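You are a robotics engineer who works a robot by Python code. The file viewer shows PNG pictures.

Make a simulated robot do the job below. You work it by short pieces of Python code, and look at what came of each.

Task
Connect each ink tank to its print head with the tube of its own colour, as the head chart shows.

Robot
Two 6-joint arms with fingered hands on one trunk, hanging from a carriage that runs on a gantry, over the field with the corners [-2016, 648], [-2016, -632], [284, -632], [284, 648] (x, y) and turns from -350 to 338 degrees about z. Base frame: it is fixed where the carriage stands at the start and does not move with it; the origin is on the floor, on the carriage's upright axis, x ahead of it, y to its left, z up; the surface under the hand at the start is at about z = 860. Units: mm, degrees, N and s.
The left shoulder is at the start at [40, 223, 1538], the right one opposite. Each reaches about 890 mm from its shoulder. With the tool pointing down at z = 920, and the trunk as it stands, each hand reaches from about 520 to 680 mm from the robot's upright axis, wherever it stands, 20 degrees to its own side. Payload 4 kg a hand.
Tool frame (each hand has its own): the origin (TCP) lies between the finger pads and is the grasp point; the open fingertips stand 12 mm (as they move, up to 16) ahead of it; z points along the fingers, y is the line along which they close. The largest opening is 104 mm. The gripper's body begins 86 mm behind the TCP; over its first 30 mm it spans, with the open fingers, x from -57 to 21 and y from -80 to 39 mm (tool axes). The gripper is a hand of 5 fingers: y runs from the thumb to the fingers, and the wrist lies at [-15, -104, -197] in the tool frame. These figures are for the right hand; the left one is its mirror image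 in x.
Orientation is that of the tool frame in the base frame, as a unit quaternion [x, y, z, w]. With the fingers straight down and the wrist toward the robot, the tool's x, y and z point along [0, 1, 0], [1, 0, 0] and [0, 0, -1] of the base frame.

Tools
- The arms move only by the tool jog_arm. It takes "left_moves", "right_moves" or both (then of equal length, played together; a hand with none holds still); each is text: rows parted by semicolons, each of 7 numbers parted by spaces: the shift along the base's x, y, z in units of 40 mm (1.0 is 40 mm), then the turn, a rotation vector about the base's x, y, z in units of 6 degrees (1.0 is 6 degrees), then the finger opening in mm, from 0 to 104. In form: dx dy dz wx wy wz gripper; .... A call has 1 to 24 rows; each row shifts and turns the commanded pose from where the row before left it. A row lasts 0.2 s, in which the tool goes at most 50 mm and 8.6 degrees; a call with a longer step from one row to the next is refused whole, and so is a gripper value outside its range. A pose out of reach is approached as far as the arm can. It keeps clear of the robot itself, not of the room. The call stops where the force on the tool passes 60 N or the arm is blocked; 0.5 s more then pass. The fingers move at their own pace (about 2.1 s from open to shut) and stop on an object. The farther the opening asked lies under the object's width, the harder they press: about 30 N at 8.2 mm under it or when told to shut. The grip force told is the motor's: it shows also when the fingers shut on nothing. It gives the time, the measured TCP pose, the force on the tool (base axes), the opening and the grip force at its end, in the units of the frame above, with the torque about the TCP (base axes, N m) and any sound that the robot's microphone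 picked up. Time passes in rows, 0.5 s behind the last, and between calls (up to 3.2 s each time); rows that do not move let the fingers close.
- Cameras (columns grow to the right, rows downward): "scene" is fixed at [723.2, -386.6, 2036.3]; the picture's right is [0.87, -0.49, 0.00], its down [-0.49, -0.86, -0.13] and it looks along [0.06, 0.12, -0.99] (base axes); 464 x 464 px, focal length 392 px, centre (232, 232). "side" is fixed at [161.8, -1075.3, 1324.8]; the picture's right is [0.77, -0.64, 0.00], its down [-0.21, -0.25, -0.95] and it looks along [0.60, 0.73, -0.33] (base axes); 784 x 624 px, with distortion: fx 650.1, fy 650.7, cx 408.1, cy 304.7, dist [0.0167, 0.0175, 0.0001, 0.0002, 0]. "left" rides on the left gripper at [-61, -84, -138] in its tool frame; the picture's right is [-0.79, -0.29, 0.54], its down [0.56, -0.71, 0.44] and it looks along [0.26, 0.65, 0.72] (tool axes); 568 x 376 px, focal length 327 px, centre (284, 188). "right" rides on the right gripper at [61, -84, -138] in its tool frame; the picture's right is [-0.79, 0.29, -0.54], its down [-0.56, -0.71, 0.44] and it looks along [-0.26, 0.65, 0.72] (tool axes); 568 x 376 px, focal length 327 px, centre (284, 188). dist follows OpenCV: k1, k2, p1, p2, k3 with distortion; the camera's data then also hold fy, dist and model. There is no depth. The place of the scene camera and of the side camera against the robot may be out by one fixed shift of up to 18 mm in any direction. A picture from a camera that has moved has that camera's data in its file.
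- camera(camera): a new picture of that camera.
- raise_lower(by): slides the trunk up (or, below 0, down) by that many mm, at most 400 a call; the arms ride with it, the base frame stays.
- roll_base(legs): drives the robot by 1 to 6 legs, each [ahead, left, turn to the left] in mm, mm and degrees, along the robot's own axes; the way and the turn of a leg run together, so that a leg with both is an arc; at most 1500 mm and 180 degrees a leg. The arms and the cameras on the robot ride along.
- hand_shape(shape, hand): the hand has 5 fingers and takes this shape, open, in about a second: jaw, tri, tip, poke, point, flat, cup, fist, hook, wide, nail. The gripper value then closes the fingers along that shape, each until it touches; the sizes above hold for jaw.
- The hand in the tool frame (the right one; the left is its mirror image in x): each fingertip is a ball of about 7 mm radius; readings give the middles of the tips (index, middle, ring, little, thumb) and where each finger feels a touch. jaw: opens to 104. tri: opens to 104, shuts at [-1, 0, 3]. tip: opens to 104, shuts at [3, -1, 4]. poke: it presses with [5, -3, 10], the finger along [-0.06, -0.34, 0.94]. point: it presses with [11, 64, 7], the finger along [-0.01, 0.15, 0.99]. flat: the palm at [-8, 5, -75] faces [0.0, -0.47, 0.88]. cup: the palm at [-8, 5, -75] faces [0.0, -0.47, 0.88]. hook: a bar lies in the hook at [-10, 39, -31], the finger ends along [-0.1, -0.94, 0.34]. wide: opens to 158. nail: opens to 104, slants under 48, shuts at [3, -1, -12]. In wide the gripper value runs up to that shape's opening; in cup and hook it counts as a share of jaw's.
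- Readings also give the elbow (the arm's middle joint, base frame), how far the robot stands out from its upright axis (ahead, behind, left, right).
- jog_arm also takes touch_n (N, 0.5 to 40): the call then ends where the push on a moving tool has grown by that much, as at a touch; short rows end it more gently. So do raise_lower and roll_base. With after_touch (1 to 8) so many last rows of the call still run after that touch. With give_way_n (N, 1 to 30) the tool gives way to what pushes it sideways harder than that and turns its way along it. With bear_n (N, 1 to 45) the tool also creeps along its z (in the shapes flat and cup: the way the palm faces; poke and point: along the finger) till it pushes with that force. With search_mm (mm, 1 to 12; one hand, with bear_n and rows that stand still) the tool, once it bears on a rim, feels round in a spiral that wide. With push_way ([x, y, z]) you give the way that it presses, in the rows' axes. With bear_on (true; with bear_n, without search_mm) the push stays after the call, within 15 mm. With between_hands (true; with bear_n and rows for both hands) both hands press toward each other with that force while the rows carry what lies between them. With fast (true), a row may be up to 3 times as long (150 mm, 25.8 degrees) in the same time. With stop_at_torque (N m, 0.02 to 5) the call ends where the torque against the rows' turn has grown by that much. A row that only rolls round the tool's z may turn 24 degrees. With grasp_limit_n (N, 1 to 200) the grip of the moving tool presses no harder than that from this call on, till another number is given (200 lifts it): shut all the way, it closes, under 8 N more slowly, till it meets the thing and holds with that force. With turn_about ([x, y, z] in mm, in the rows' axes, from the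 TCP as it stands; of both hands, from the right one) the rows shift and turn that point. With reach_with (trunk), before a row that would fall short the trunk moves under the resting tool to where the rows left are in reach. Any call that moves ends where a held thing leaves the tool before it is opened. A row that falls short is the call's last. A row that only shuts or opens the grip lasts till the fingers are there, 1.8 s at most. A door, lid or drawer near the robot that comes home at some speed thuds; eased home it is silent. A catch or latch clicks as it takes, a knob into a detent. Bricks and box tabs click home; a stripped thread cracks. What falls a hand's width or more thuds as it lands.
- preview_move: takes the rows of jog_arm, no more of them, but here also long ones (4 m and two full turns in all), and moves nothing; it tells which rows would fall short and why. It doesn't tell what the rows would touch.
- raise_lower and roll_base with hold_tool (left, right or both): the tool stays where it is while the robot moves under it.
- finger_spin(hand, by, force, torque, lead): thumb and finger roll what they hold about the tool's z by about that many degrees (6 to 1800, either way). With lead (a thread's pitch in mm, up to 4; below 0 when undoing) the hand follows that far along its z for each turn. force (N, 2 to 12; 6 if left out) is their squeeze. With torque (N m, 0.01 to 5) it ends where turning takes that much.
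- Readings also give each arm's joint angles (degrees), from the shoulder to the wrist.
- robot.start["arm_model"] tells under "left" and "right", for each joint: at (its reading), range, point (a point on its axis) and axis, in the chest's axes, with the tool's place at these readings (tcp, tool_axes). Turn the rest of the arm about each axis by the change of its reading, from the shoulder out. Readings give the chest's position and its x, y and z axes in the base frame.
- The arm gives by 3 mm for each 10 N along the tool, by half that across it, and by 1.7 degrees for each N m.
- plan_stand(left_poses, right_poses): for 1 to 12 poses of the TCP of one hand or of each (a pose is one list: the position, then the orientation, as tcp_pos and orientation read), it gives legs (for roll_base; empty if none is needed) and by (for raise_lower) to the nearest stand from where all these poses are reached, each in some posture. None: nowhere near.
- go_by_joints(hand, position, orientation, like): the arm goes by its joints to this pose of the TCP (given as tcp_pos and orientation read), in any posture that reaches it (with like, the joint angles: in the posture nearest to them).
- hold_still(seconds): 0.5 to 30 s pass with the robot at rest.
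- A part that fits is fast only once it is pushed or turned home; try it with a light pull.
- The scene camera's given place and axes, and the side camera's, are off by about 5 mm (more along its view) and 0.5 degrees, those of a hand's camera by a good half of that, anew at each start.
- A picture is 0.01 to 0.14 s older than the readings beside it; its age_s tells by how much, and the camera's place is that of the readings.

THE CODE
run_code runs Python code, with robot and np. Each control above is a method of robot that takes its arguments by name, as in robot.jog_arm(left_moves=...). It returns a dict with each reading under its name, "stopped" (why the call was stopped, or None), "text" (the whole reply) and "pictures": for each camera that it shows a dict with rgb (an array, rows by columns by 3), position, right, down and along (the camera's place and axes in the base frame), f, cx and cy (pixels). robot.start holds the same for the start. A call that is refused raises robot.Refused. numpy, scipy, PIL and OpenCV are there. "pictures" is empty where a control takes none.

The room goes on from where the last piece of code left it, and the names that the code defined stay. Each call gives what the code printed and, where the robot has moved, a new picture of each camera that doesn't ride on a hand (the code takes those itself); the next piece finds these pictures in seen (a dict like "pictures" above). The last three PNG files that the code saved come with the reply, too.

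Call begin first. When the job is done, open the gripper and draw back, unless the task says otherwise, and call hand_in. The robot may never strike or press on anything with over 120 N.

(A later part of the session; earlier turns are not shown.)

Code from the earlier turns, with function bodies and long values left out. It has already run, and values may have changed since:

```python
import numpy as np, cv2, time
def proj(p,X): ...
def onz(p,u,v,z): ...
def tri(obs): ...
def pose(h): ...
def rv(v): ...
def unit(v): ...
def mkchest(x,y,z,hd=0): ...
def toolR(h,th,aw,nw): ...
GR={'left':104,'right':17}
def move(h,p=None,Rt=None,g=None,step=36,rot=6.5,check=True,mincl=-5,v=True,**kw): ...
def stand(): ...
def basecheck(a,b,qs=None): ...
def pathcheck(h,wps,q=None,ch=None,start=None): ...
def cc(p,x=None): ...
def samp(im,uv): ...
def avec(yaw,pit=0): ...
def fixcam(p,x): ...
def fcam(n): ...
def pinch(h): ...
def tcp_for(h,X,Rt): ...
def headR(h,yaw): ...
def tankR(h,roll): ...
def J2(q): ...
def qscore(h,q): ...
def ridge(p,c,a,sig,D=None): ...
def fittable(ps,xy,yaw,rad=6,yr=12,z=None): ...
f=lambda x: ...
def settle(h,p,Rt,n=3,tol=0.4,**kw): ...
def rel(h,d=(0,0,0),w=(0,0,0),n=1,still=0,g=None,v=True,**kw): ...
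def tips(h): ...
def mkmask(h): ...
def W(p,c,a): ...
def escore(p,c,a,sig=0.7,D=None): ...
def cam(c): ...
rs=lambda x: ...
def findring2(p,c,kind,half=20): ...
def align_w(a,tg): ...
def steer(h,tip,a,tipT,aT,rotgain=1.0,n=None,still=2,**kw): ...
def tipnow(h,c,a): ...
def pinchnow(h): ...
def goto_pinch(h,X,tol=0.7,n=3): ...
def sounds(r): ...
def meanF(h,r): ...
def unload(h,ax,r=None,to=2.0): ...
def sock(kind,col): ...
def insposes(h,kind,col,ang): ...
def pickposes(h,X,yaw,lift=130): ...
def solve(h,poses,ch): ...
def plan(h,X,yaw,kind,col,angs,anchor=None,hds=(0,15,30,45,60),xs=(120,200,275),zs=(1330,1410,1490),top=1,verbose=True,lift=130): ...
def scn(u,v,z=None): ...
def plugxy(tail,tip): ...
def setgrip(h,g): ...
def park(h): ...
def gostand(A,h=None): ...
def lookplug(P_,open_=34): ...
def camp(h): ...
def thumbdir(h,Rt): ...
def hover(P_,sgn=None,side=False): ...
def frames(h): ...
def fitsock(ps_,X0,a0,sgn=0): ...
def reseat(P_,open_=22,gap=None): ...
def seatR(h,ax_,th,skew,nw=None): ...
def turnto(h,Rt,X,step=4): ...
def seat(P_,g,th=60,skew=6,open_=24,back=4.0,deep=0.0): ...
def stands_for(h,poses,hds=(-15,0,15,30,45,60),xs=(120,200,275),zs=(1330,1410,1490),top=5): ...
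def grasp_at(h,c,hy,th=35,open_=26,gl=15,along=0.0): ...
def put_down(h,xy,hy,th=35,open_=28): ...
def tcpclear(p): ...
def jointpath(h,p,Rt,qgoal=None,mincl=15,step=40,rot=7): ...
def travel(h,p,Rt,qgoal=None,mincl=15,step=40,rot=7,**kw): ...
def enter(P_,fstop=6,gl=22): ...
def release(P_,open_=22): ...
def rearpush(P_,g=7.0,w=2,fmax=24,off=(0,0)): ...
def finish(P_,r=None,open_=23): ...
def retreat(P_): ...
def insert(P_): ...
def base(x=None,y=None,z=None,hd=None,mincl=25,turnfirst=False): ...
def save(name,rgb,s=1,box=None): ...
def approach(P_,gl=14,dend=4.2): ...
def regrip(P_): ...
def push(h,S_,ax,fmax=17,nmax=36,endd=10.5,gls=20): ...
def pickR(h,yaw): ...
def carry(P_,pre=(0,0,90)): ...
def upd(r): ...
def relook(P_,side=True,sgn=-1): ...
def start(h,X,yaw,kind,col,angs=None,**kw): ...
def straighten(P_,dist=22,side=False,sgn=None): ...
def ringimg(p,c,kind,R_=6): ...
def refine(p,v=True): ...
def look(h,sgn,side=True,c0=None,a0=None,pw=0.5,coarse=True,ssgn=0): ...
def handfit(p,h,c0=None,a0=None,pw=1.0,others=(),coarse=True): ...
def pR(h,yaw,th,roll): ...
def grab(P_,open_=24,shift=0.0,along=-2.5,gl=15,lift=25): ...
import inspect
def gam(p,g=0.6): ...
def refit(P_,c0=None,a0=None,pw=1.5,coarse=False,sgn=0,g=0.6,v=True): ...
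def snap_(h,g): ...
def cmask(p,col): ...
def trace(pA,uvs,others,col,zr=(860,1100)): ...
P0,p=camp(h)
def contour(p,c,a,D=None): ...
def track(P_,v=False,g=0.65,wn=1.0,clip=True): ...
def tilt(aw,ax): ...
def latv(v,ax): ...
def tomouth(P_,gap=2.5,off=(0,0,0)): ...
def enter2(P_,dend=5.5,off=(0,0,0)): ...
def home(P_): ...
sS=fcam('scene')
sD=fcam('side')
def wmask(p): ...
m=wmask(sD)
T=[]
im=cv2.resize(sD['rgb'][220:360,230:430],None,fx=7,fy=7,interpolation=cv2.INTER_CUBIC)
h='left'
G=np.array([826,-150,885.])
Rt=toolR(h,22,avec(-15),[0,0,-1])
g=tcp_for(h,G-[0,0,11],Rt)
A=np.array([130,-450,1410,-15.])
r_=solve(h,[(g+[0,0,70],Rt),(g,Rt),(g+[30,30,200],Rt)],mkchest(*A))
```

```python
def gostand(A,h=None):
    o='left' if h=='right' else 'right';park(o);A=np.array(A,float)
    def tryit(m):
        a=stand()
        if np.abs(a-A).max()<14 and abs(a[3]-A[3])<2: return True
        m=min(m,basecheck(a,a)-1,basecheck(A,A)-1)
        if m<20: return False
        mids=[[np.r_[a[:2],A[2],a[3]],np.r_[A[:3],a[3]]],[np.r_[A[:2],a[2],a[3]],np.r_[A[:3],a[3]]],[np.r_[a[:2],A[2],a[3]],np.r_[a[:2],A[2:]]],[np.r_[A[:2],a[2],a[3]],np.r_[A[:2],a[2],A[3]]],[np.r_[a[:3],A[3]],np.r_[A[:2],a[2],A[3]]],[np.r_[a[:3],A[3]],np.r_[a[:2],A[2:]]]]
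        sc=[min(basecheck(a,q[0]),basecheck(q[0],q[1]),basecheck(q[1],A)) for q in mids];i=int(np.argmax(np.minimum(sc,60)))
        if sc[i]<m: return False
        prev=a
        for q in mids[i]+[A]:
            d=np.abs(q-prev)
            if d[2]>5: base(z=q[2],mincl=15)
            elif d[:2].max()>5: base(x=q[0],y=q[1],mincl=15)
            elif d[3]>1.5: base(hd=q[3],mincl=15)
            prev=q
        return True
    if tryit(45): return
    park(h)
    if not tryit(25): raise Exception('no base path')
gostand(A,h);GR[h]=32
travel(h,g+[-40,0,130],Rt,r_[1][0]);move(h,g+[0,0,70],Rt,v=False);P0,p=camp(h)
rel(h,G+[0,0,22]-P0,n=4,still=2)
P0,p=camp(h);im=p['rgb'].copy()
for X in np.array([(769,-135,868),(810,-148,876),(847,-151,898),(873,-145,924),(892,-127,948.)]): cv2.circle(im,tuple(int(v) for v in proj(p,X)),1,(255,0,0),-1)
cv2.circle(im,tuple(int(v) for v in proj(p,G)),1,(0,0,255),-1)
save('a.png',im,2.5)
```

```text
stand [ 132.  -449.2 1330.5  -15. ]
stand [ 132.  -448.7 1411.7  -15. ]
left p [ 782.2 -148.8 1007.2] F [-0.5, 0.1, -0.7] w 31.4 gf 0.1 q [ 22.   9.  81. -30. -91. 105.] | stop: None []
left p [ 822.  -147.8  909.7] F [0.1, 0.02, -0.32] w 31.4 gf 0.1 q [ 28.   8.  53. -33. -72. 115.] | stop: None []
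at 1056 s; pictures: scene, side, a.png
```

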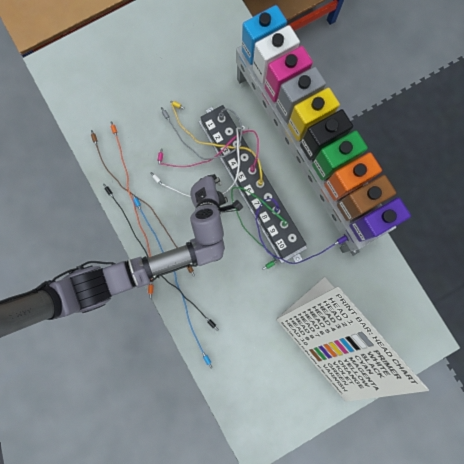

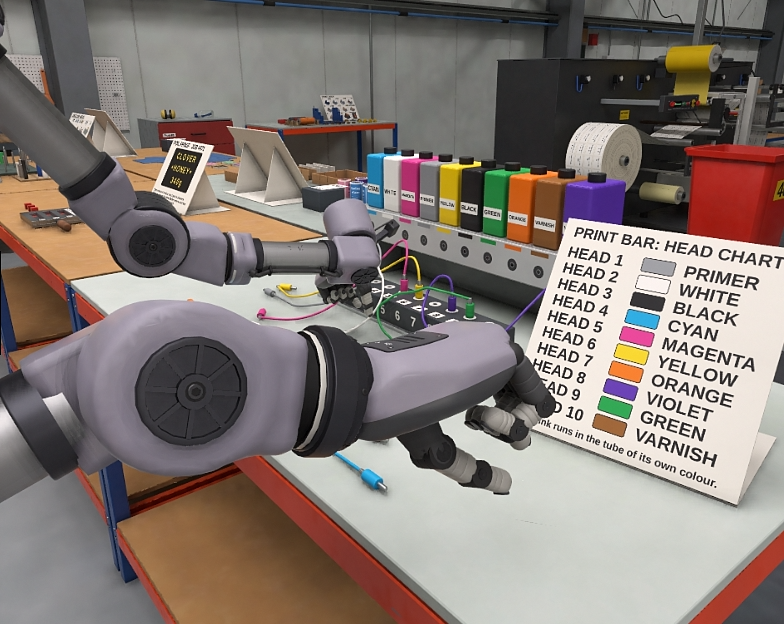

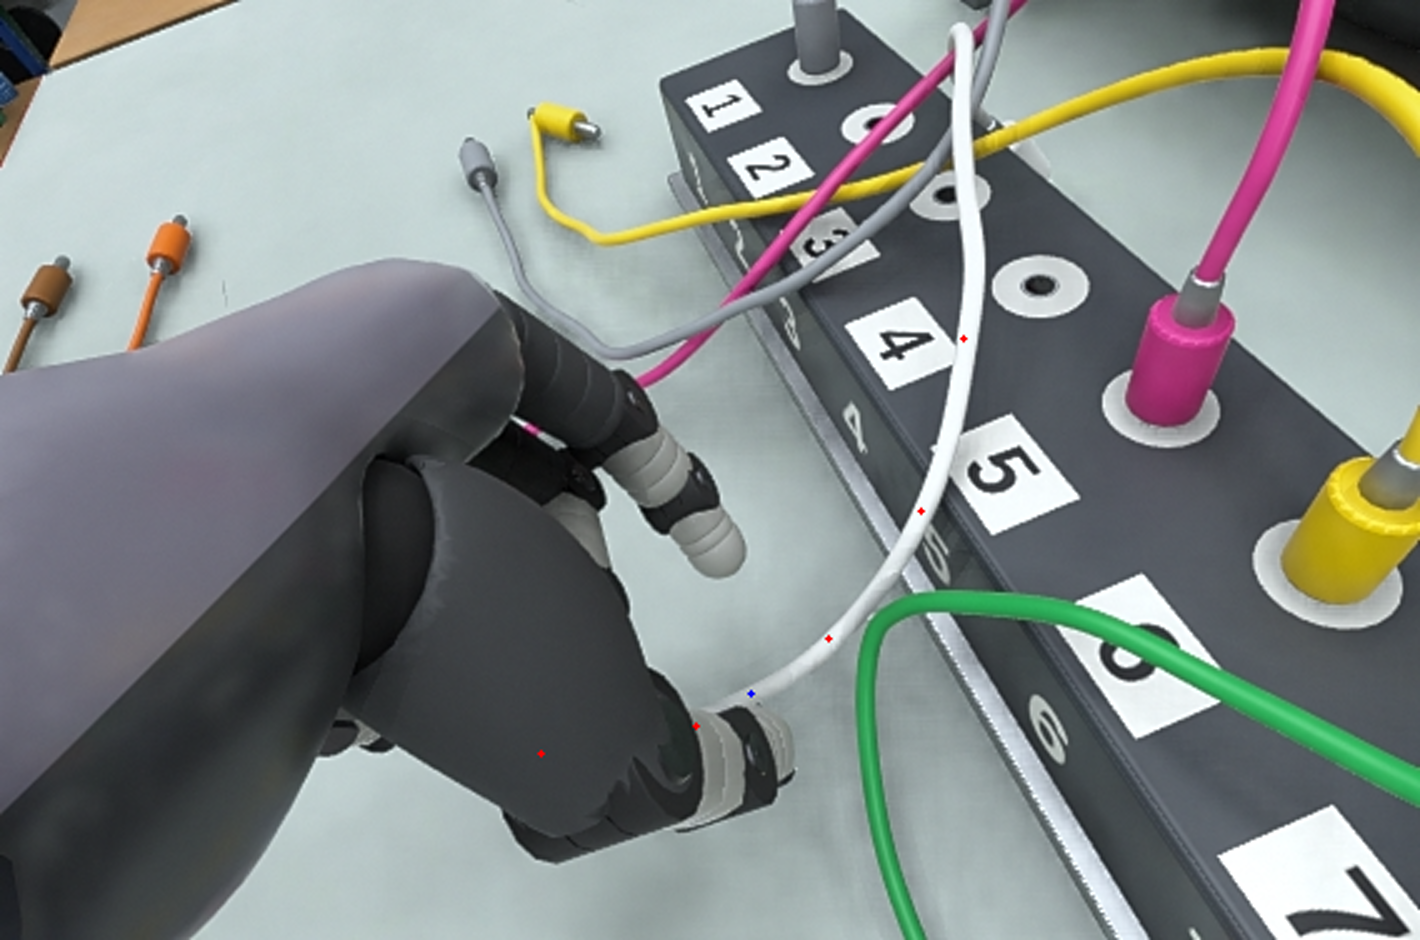

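```python
P0,p=camp(h);rel(h,G+[2,0,-10]-P0,n=5,still=3)
im1=cc(cam(h))['rgb']
GR[h]=0;rel(h,grasp_limit_n=10,v=False);r=rel(h,still=2)
im2=cc(cam(h))['rgb']
r=rel(h,(0,5,50),n=5,still=3)
im3=cc(cam(h))['rgb']
save('a.png',np.hstack([i[130:330,210:420] for i in (im1,im2,im3)]),3)
```

```text
left p [ 821.8 -148.1  875.1] F [-0.12, 0.14, 0.1] w 31.4 gf 0.0 q [ 31.   8.  42. -36. -65. 121.] | stop: None []
left p [ 821.8 -148.1  875.1] F [0.13, 0.14, -0.08] w 0.0 gf 10.5 q [ 30.   8.  42. -35. -65. 121.] | stop: None []
left p [ 821.5 -143.   925.4] F [0.05, -0.05, 0.14] w 0.0 gf 9.4 q [ 28.   9.  56. -32. -74. 114.] | stop: None []
at 1062 s; pictures: scene, side, a.png
```

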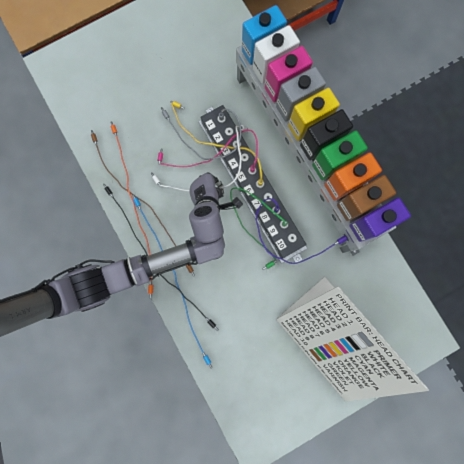

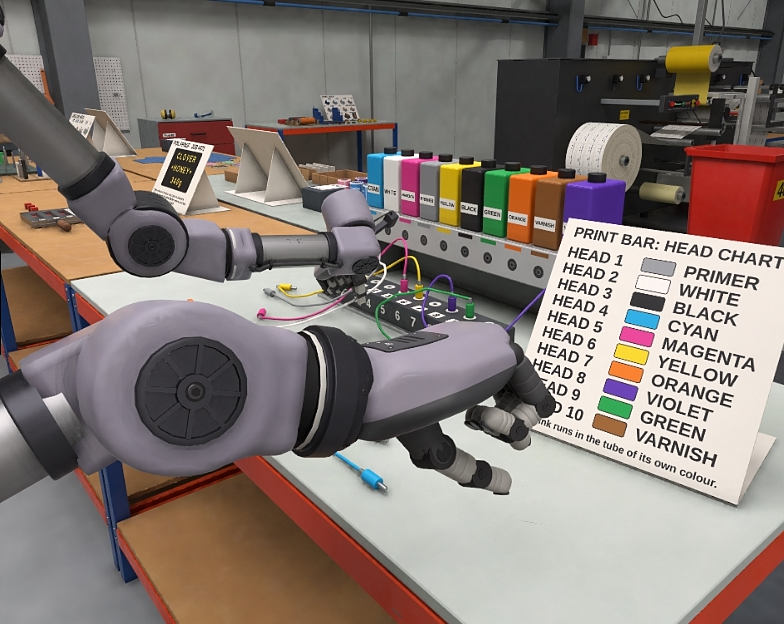

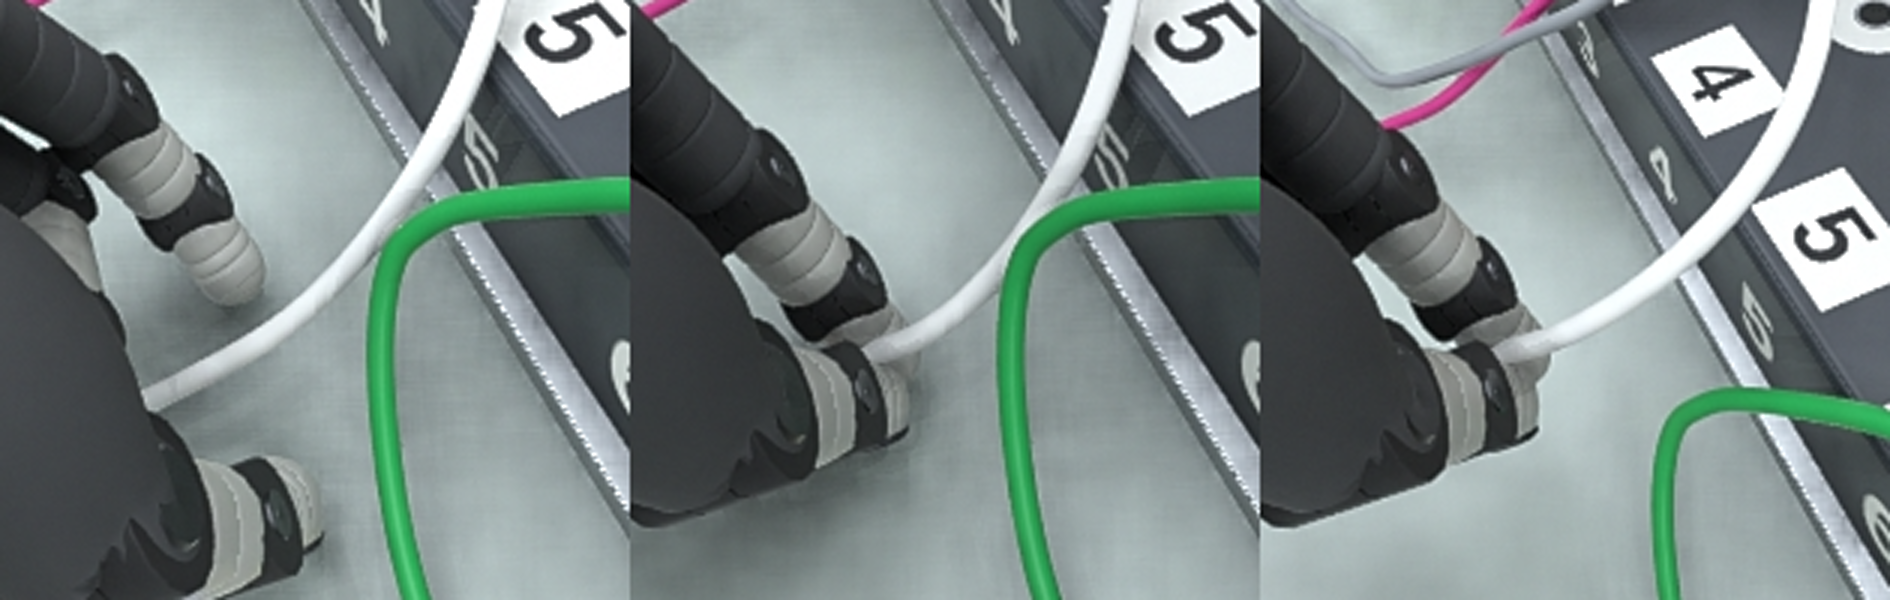

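```python
p0,R0=pose(h);ims=[]
for tgt in ([840,-115,1020],[865,-70,1130]):
    r=move(h,tgt,R0,step=15,v=False);r=rel(h,still=3)
ims.append(cc(cam(h))['rgb'])
base(z=stand()[2]+100);r=rel(h,still=3)
ims.append(cc(cam(h))['rgb'])
save('a.png',np.hstack(ims),1.6)
```

```text
left p [ 839.8 -115.4 1017.7] F [-0.2, 0.08, -0.15] w 0.0 gf 9.6 q [ 32.  14.  67. -26. -85. 104.] | stop: None []
left p [ 865.5  -70.8 1130.7] F [0.12, 0.11, -0.07] w 0.0 gf 9.9 q [ 42.  20.  68. -22. -94.  94.] | stop: None []
stand [ 132.  -448.7 1507.6  -15. ]
left p [ 866.   -69.7 1230.9] F [0.04, 0.05, -0.23] w 0.0 gf 9.8 q [ 42.  20.  68. -22. -94.  94.] | stop: None []
at 1071 s; pictures: scene, side, a.png
```

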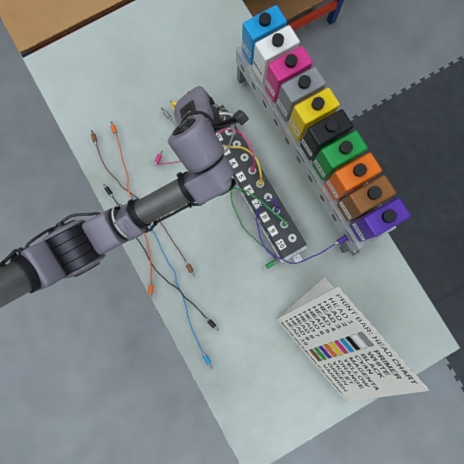

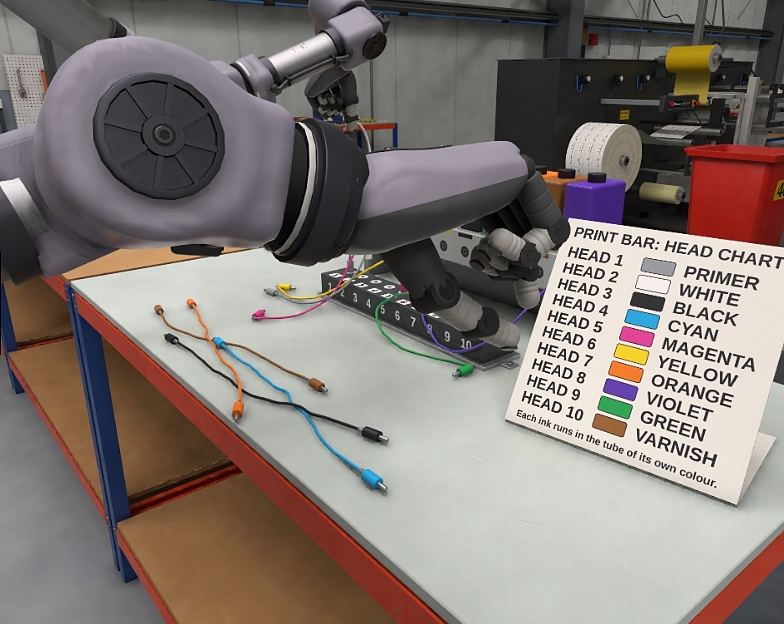

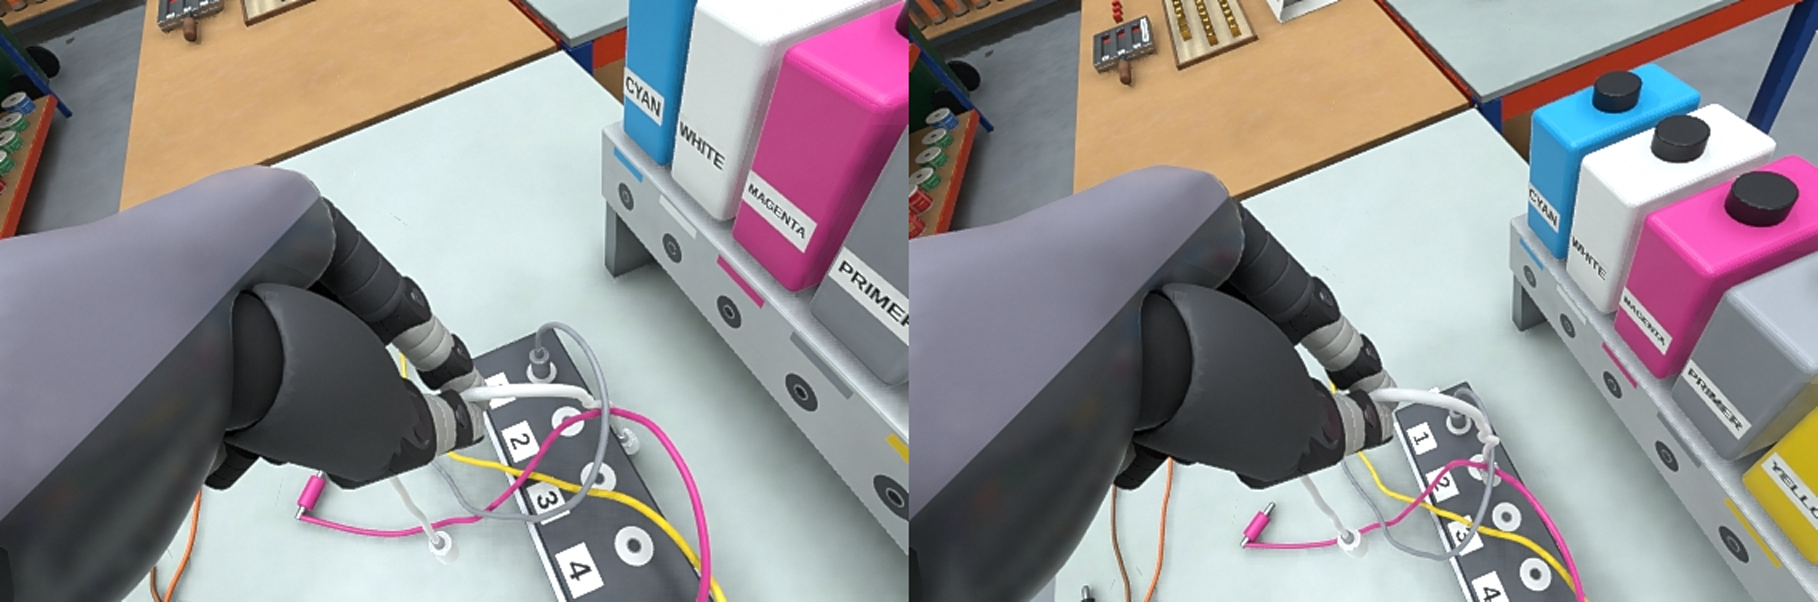

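```python
ims=[]
for k in range(2):
    base(z=stand()[2]+50);r=rel(h,still=3)
    ims.append(cc(cam(h))['rgb'][170:376,200:480])
save('a.png',np.hstack(ims),3.2)
```

```text
stand [ 132.  -448.7 1560.7  -15. ]
left p [ 865.6  -69.4 1282.2] F [0.13, -0.02, -0.05] w 0.0 gf 10.6 q [ 42.  20.  68. -22. -94.  94.] | stop: None []
stand [ 132.  -448.7 1610.5  -15. ]
left p [ 865.8  -69.2 1329.9] F [0.17, -0.05, -0.73] w 0.0 gf 10.7 q [ 42.  20.  68. -22. -94.  94.] | stop: None []
at 1076 s; pictures: scene, side, a.png
```

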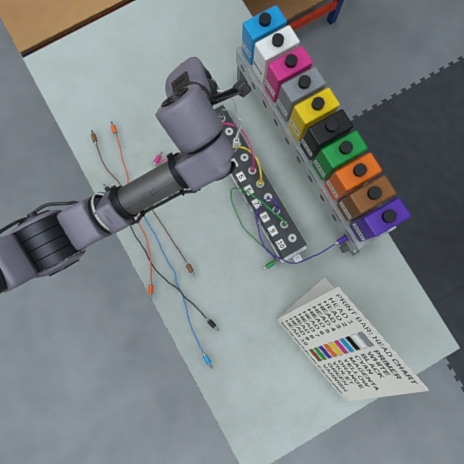

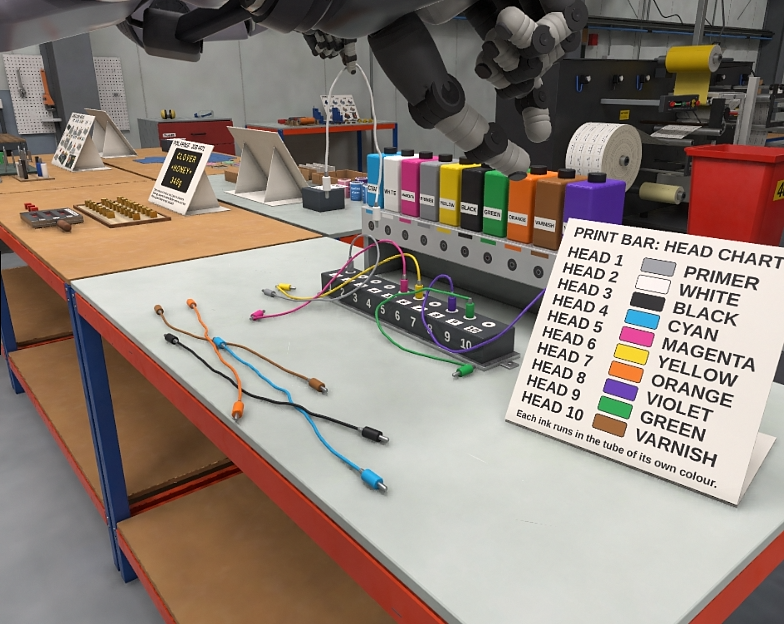

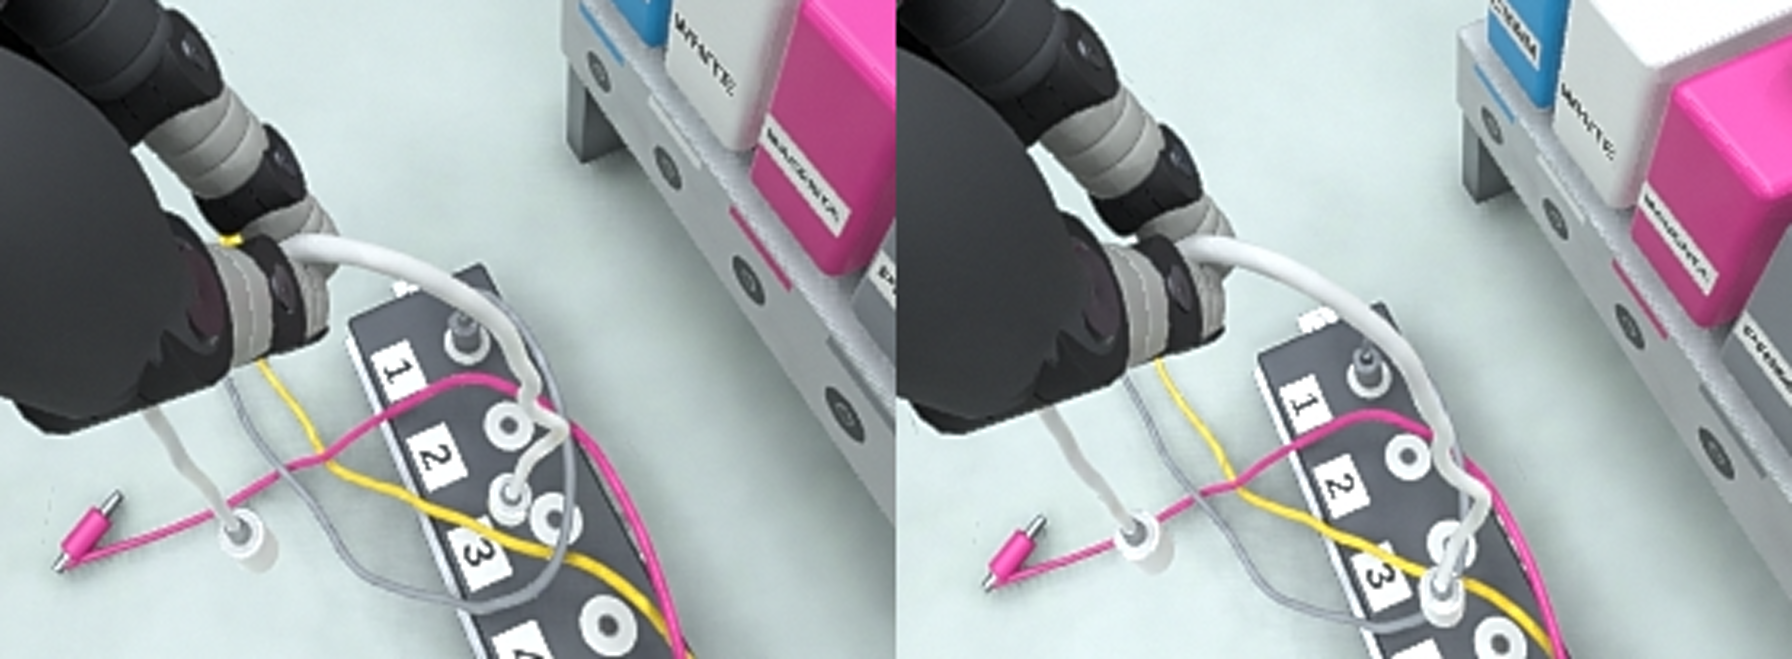

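```python
pL=cc(cam(h));sD=fcam('side');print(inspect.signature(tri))
def tri2(obs):
    A=np.zeros((3,3));b=np.zeros(3)
    for p,(u,v) in obs:
        o=p['position'];d=unit(onz(p,u,v,900)-o);M=np.eye(3)-np.outer(d,d);A+=M;b+=M@o
    return np.linalg.solve(A,b)
p0,R0=pose(h)
XL=tri2([(pL,(370.6,357.5)),(sD,(378,213))]);XS=tri2([(pL,(277,340)),(sD,(327,183))]);print(XL-p0,XS-p0)
R1=rv([0,0,-25])@R0
move(h,[740,-345,1335],R1,step=14,rot=2);rel(h,still=6,v=False)
```

```text
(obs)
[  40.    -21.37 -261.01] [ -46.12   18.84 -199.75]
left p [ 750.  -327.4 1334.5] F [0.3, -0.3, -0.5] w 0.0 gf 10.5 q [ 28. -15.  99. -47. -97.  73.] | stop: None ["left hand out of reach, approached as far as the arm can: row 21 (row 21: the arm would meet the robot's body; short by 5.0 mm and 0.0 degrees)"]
at 1082 s; pictures: scene, side
```

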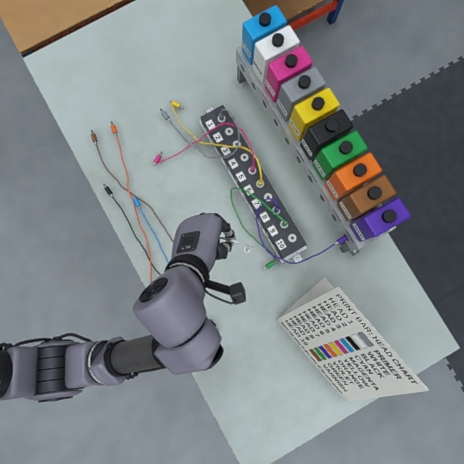

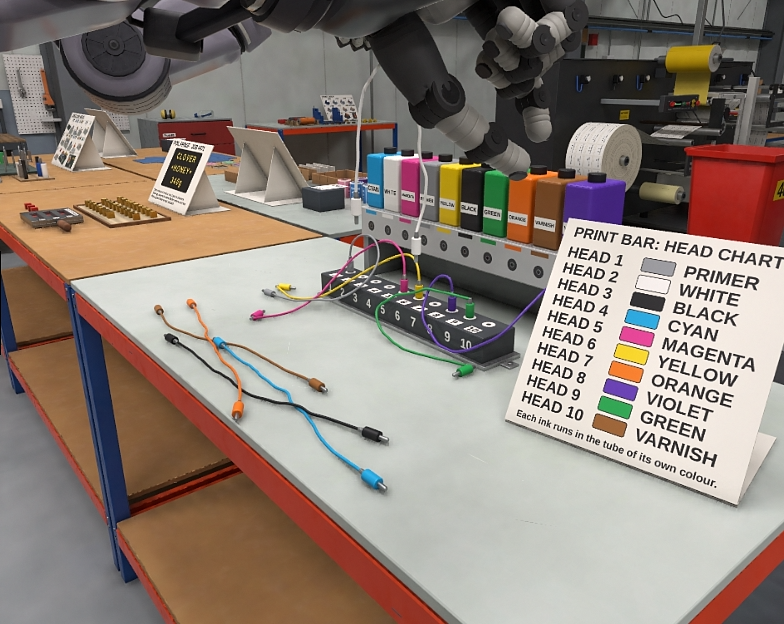

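```python
move(h,[750,-315,1334],rv([0,0,8])@pose(h)[1],step=8,rot=2,check=False)
base(z=stand()[2]-178);rel(h,still=5)
R1=pose(h)[1];wps=[(748,-295,1135),(746,-260,1100),(744,-210,1050),(742,-150,990),(740,-95,930),(738,-50,888)]
print(pathcheck(h,[(np.array(w,float),R1) for w in wps]))
for w in wps: r=move(h,w,R1,step=12,v=False)
r=rel(h,still=2)
GR[h]=36;rel(h,still=1,v=False);rel(h,(0,0,70),n=5,v=False);rel(h,(-70,60,110),n=5,still=1)
s=fcam('scene');save('b.png',s['rgb'],5,(80,90,400,380))
```

```text
left p [ 748.6 -314.7 1334.5] F [0.0, 0.4, -0.7] w 0.0 gf 10.3 q [  29.  -14.   97.  -50. -100.   80.] | stop: None []
stand [ 132.  -448.7 1436.2  -15. ]
left p [ 748.4 -314.9 1158. ] F [-0.08, 0.33, -0.48] w 0.0 gf 9.9 q [  28.  -14.   97.  -50. -100.   80.] | stop: None []
{'ok': True, 'm': 10, 'cl': 44, 'sm': 91, 'j2': -13, 'q': array([  5.,  21.,  72., -17., -59., 103.])}
left p [736.4 -51.4 889.2] F [-0.02, 0.06, 0.06] w 0.0 gf 10.6 q [  5.  22.  72. -17. -59. 104.] | stop: None []
left p [ 668.     9.7 1066.1] F [-0.3, -0.4, -0.5] w 36.9 gf 0.0 q [-34.  77. 116.  19. -72. 141.] | stop: None []
at 1104 s; pictures: scene, side, b.png
```

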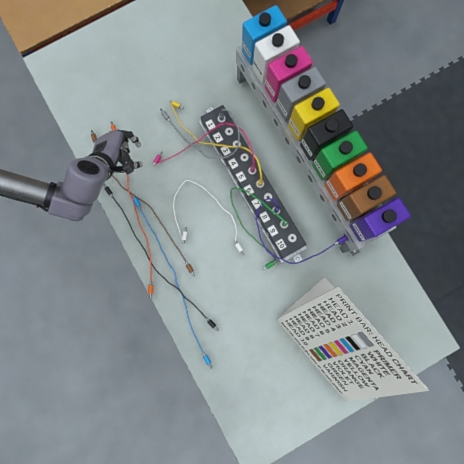

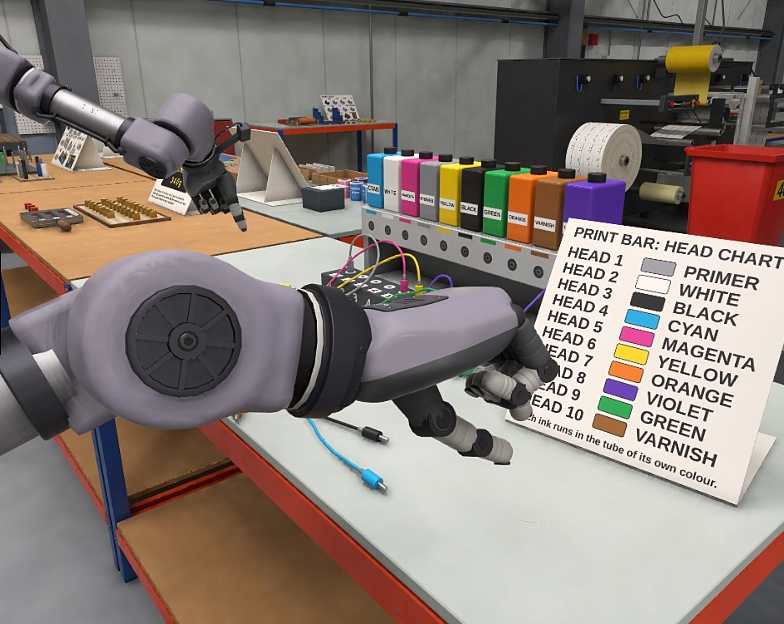

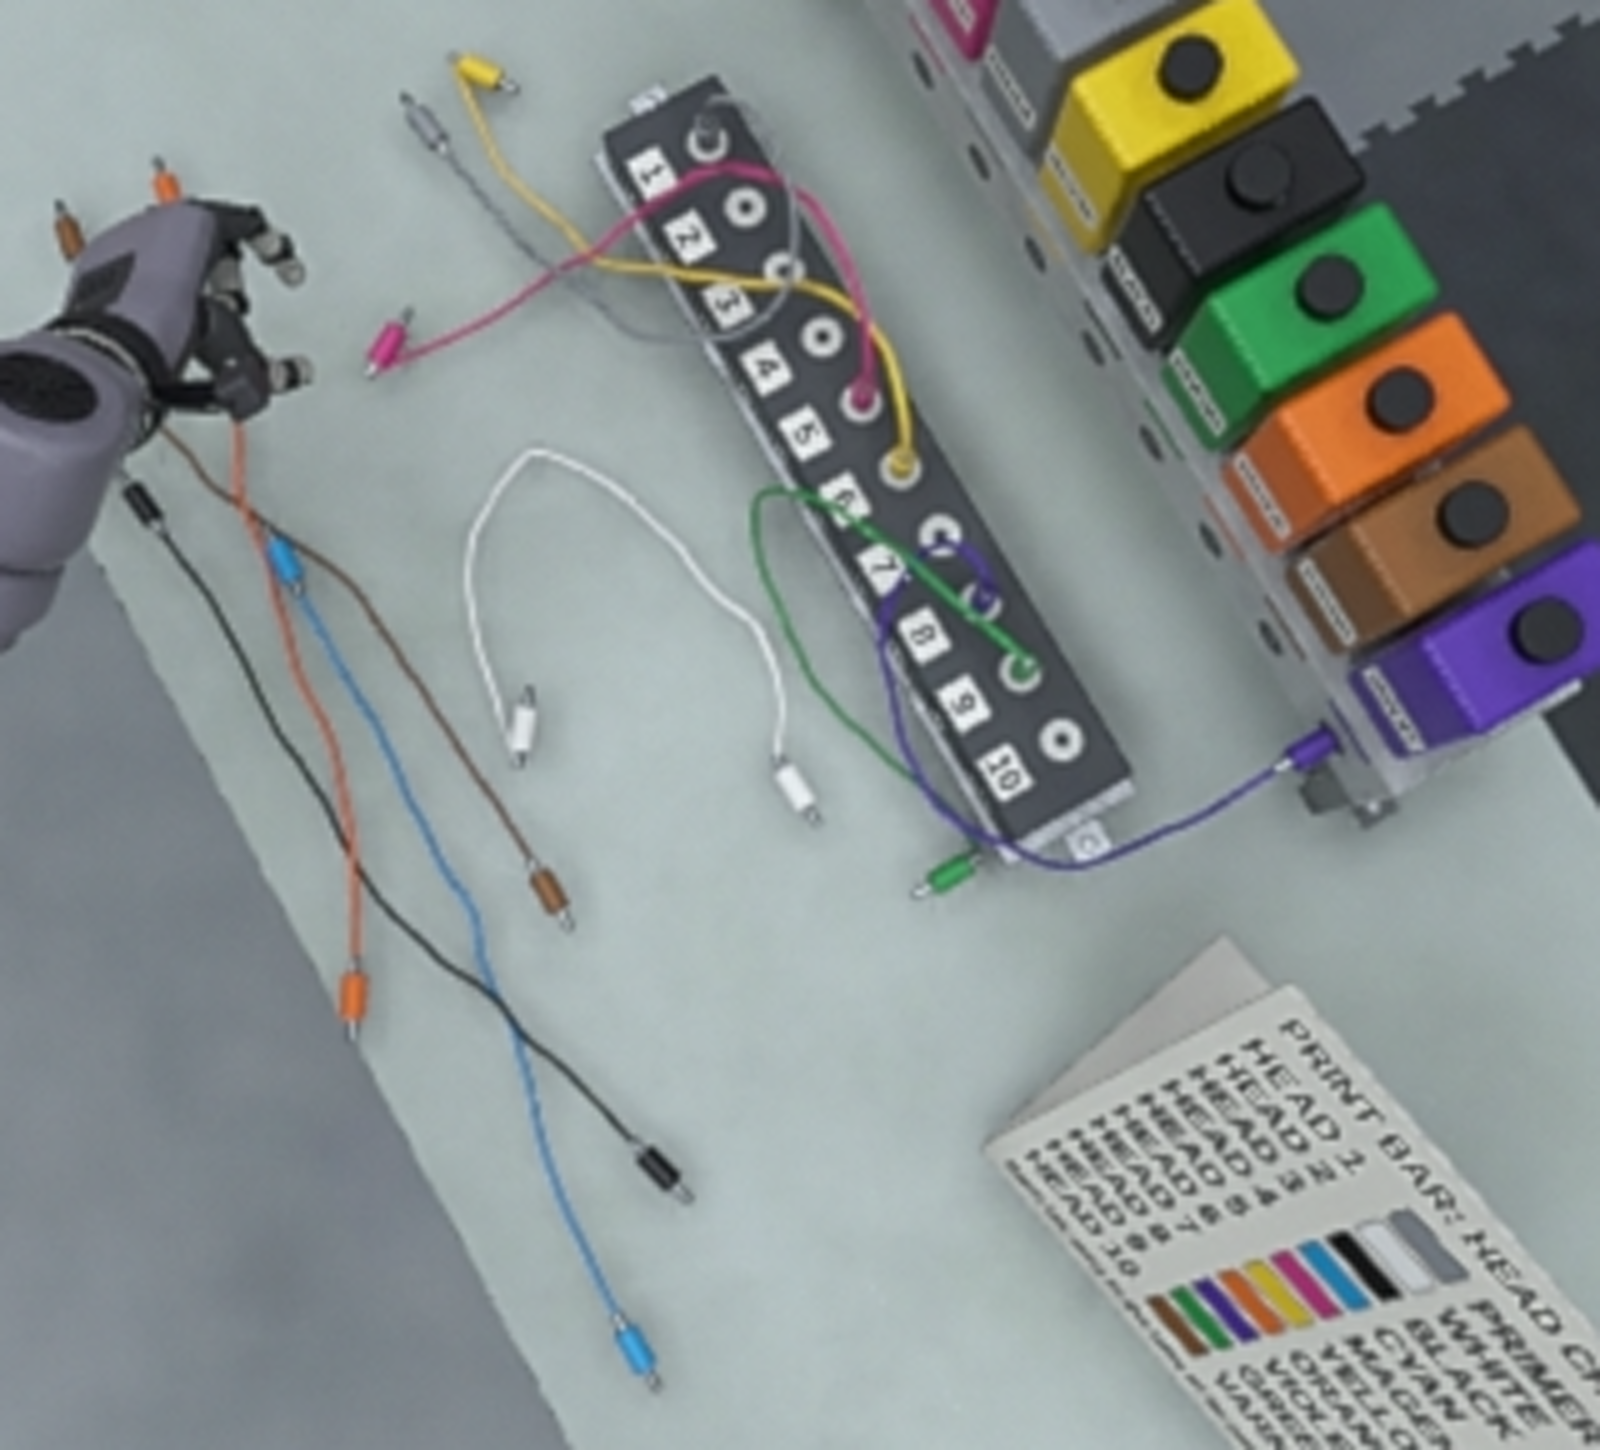

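```python
X,yaw=plugxy((80+795/5,90+787/5),(80+818/5,90+823/5));print(X,yaw)
PLN=start('left',X,yaw,'h','white')
ok=grab(PLN);print(ok)
```

```text
[ 788.68 -313.74  867.3 ] -87.29211568905858
67.3 left A [ 200. -450. 1330.  -15.] yB -225 ang -30 [  2.  12. 102.  17. -61.  46.] [ 13.  13.  86.   8. -27. -52.] {'ok': True, 'm': 26, 'cl': 107, 'sm': 77, 'j2': 11, 'q': array([  0.,  16., 116.,   3., -45., -43.])} {'table': (58, 18), 'bar': (17, 19), 'rack': (106, 17), 'tanks': (122, 16), 'cam': (948, 0), 'bench2': (487, 11), 'chart': (457, 15)}
stand [ 132.  -448.7 1329.8  -15. ]
stand [ 201.6 -451.7 1329.8  -15.2]
(joint path) left p [ 786.8 -274.7  992.6] F [1.0, -0.6, -0.5] w 35.8 gf 0.1 q [  5.  25. 118.  26. -77.  57.] | stop: None []
plug [ 788.79 -315.14  867.3 ] -88.5 0.6
touch at [-0.38 -1.21  1.36] [-0.39 -0.32  3.15] [[-2.5, 19.4, 11.9], None, None, None, [6.3, -22.0, 11.2]]
left p [ 788.3 -309.1  871.9] F [-1.59, -0.53, 4.73] w 9.1 gf 14.4 q [  3.  13. 102.  19. -62.  45.] | stop: None ['left_touch: [[-3.5, 5.3, 3.9], -, -, -, [0.7, -9.6, 5.9]]']
left p [ 787.1 -307.5  895.3] F [-0.07, -0.14, -0.13] w 8.5 gf 6.7 q [  3.  14. 106.  19. -65.  46.] | stop: None ['left_touch: [[-4.5, 5.1, 4.2], -, -, -, [-1.0, -7.6, 5.6]]']
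[-5.9, 9.0, 3.7] [0.2, -14.1, 2.6] []
handfit c(a,b,n)=[ 1.22 -0.98  3.69] ang(b,n)=[2.29 1.02] tip=[28.89  0.13  4.18] s=0.283
True
at 1124 s; pictures: scene, side, a.png, c.png
```

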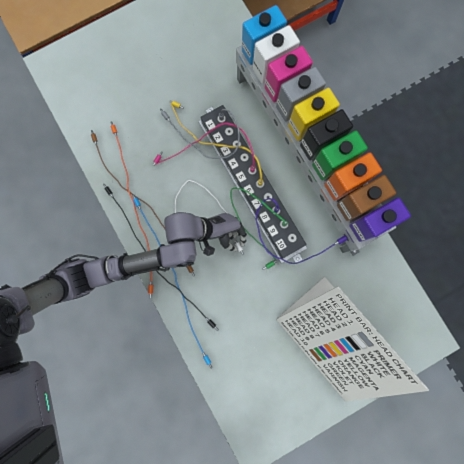

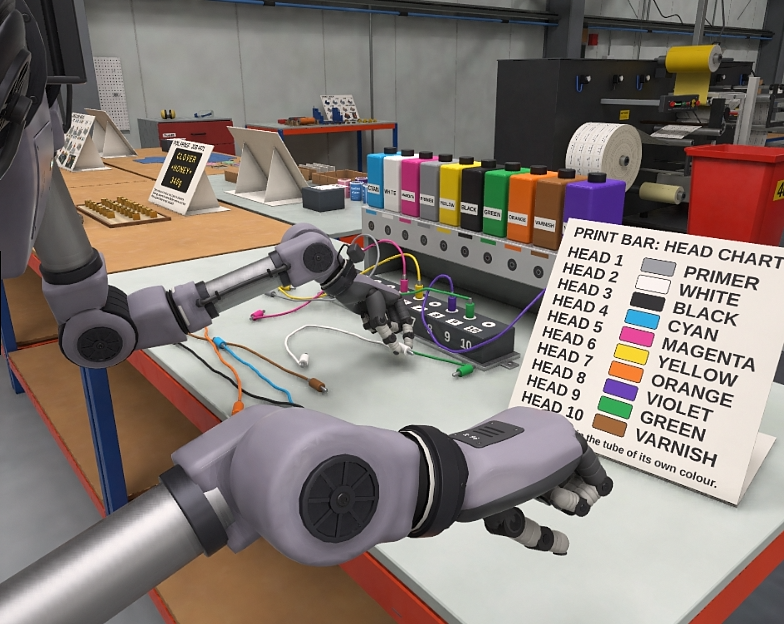

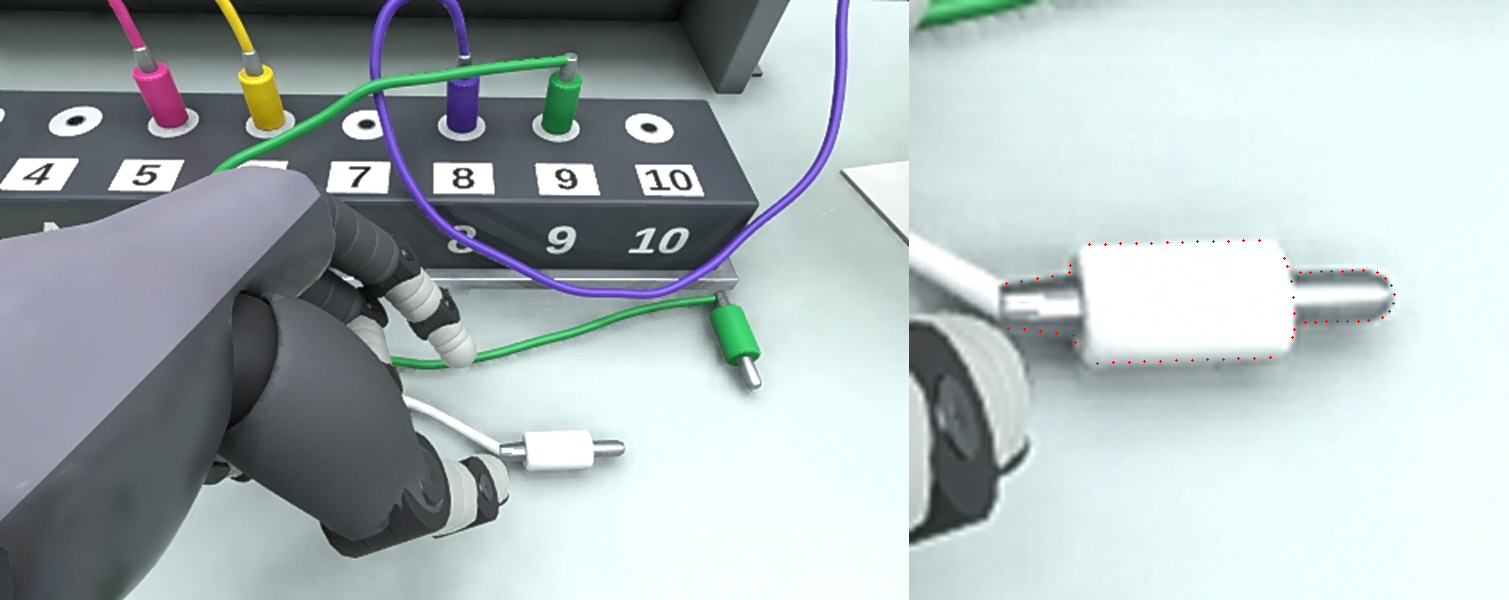

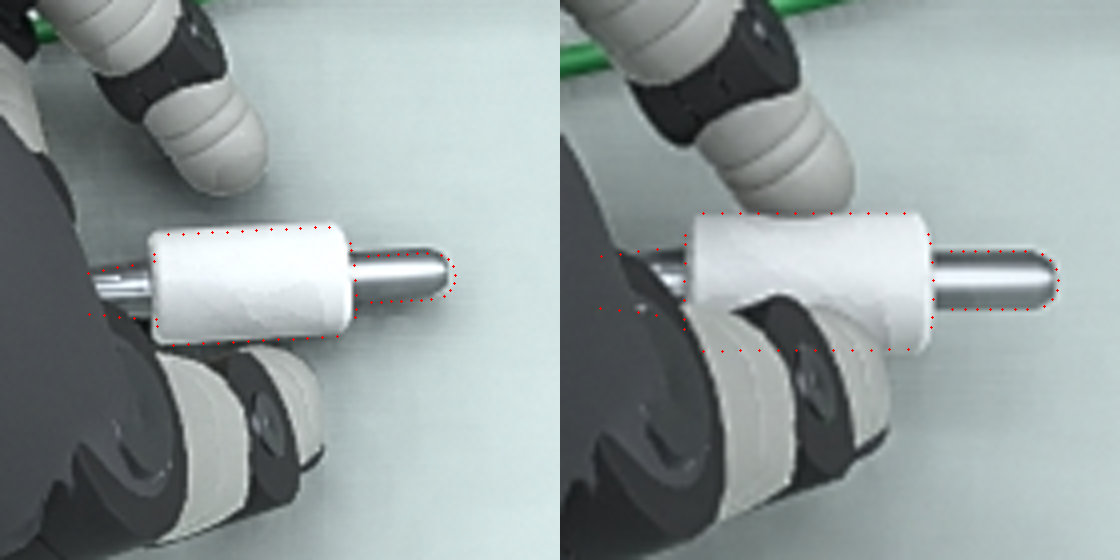

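```python
carry(PLN,pre=(-20,30,130))
p=refine(cc(cam(h)));sS=fcam('scene');sD=fcam('side')
save('a.png',gam(p,.8)['rgb'],2.2)
save('b.png',sD['rgb'],6,(260,200,460,340))
```

```text
left p [ 842.7 -230.3 1021.3] F [0.8, 0.2, -0.9] w 9.4 gf 6.7 q [  1.  15. 116.   3. -44. -43.] | stop: None ['left_touch: [[-4.3, 4.7, 4.7], -, -, -, [-1.0, -8.0, 4.7]]']
stand [ 197.4 -226.3 1329.2  -15.2]
left p [ 841.9   -1.1 1020.9] F [-0.4, 0.4, -0.4] w 9.4 gf 6.7 q [  1.  16. 115.   4. -45. -43.] | stop: None ['left_touch: [[-4.4, 4.7, 4.6], -, -, -, [-1.5, -7.6, 4.3]]']
rings ['h2', 'h3', 'h4', 't1', 't6', 't7'] corr [0.35 0.61 1.41 0.05 0.03 0.03] res 0.12
at 1133 s; pictures: scene, side, a.png, b.png
```

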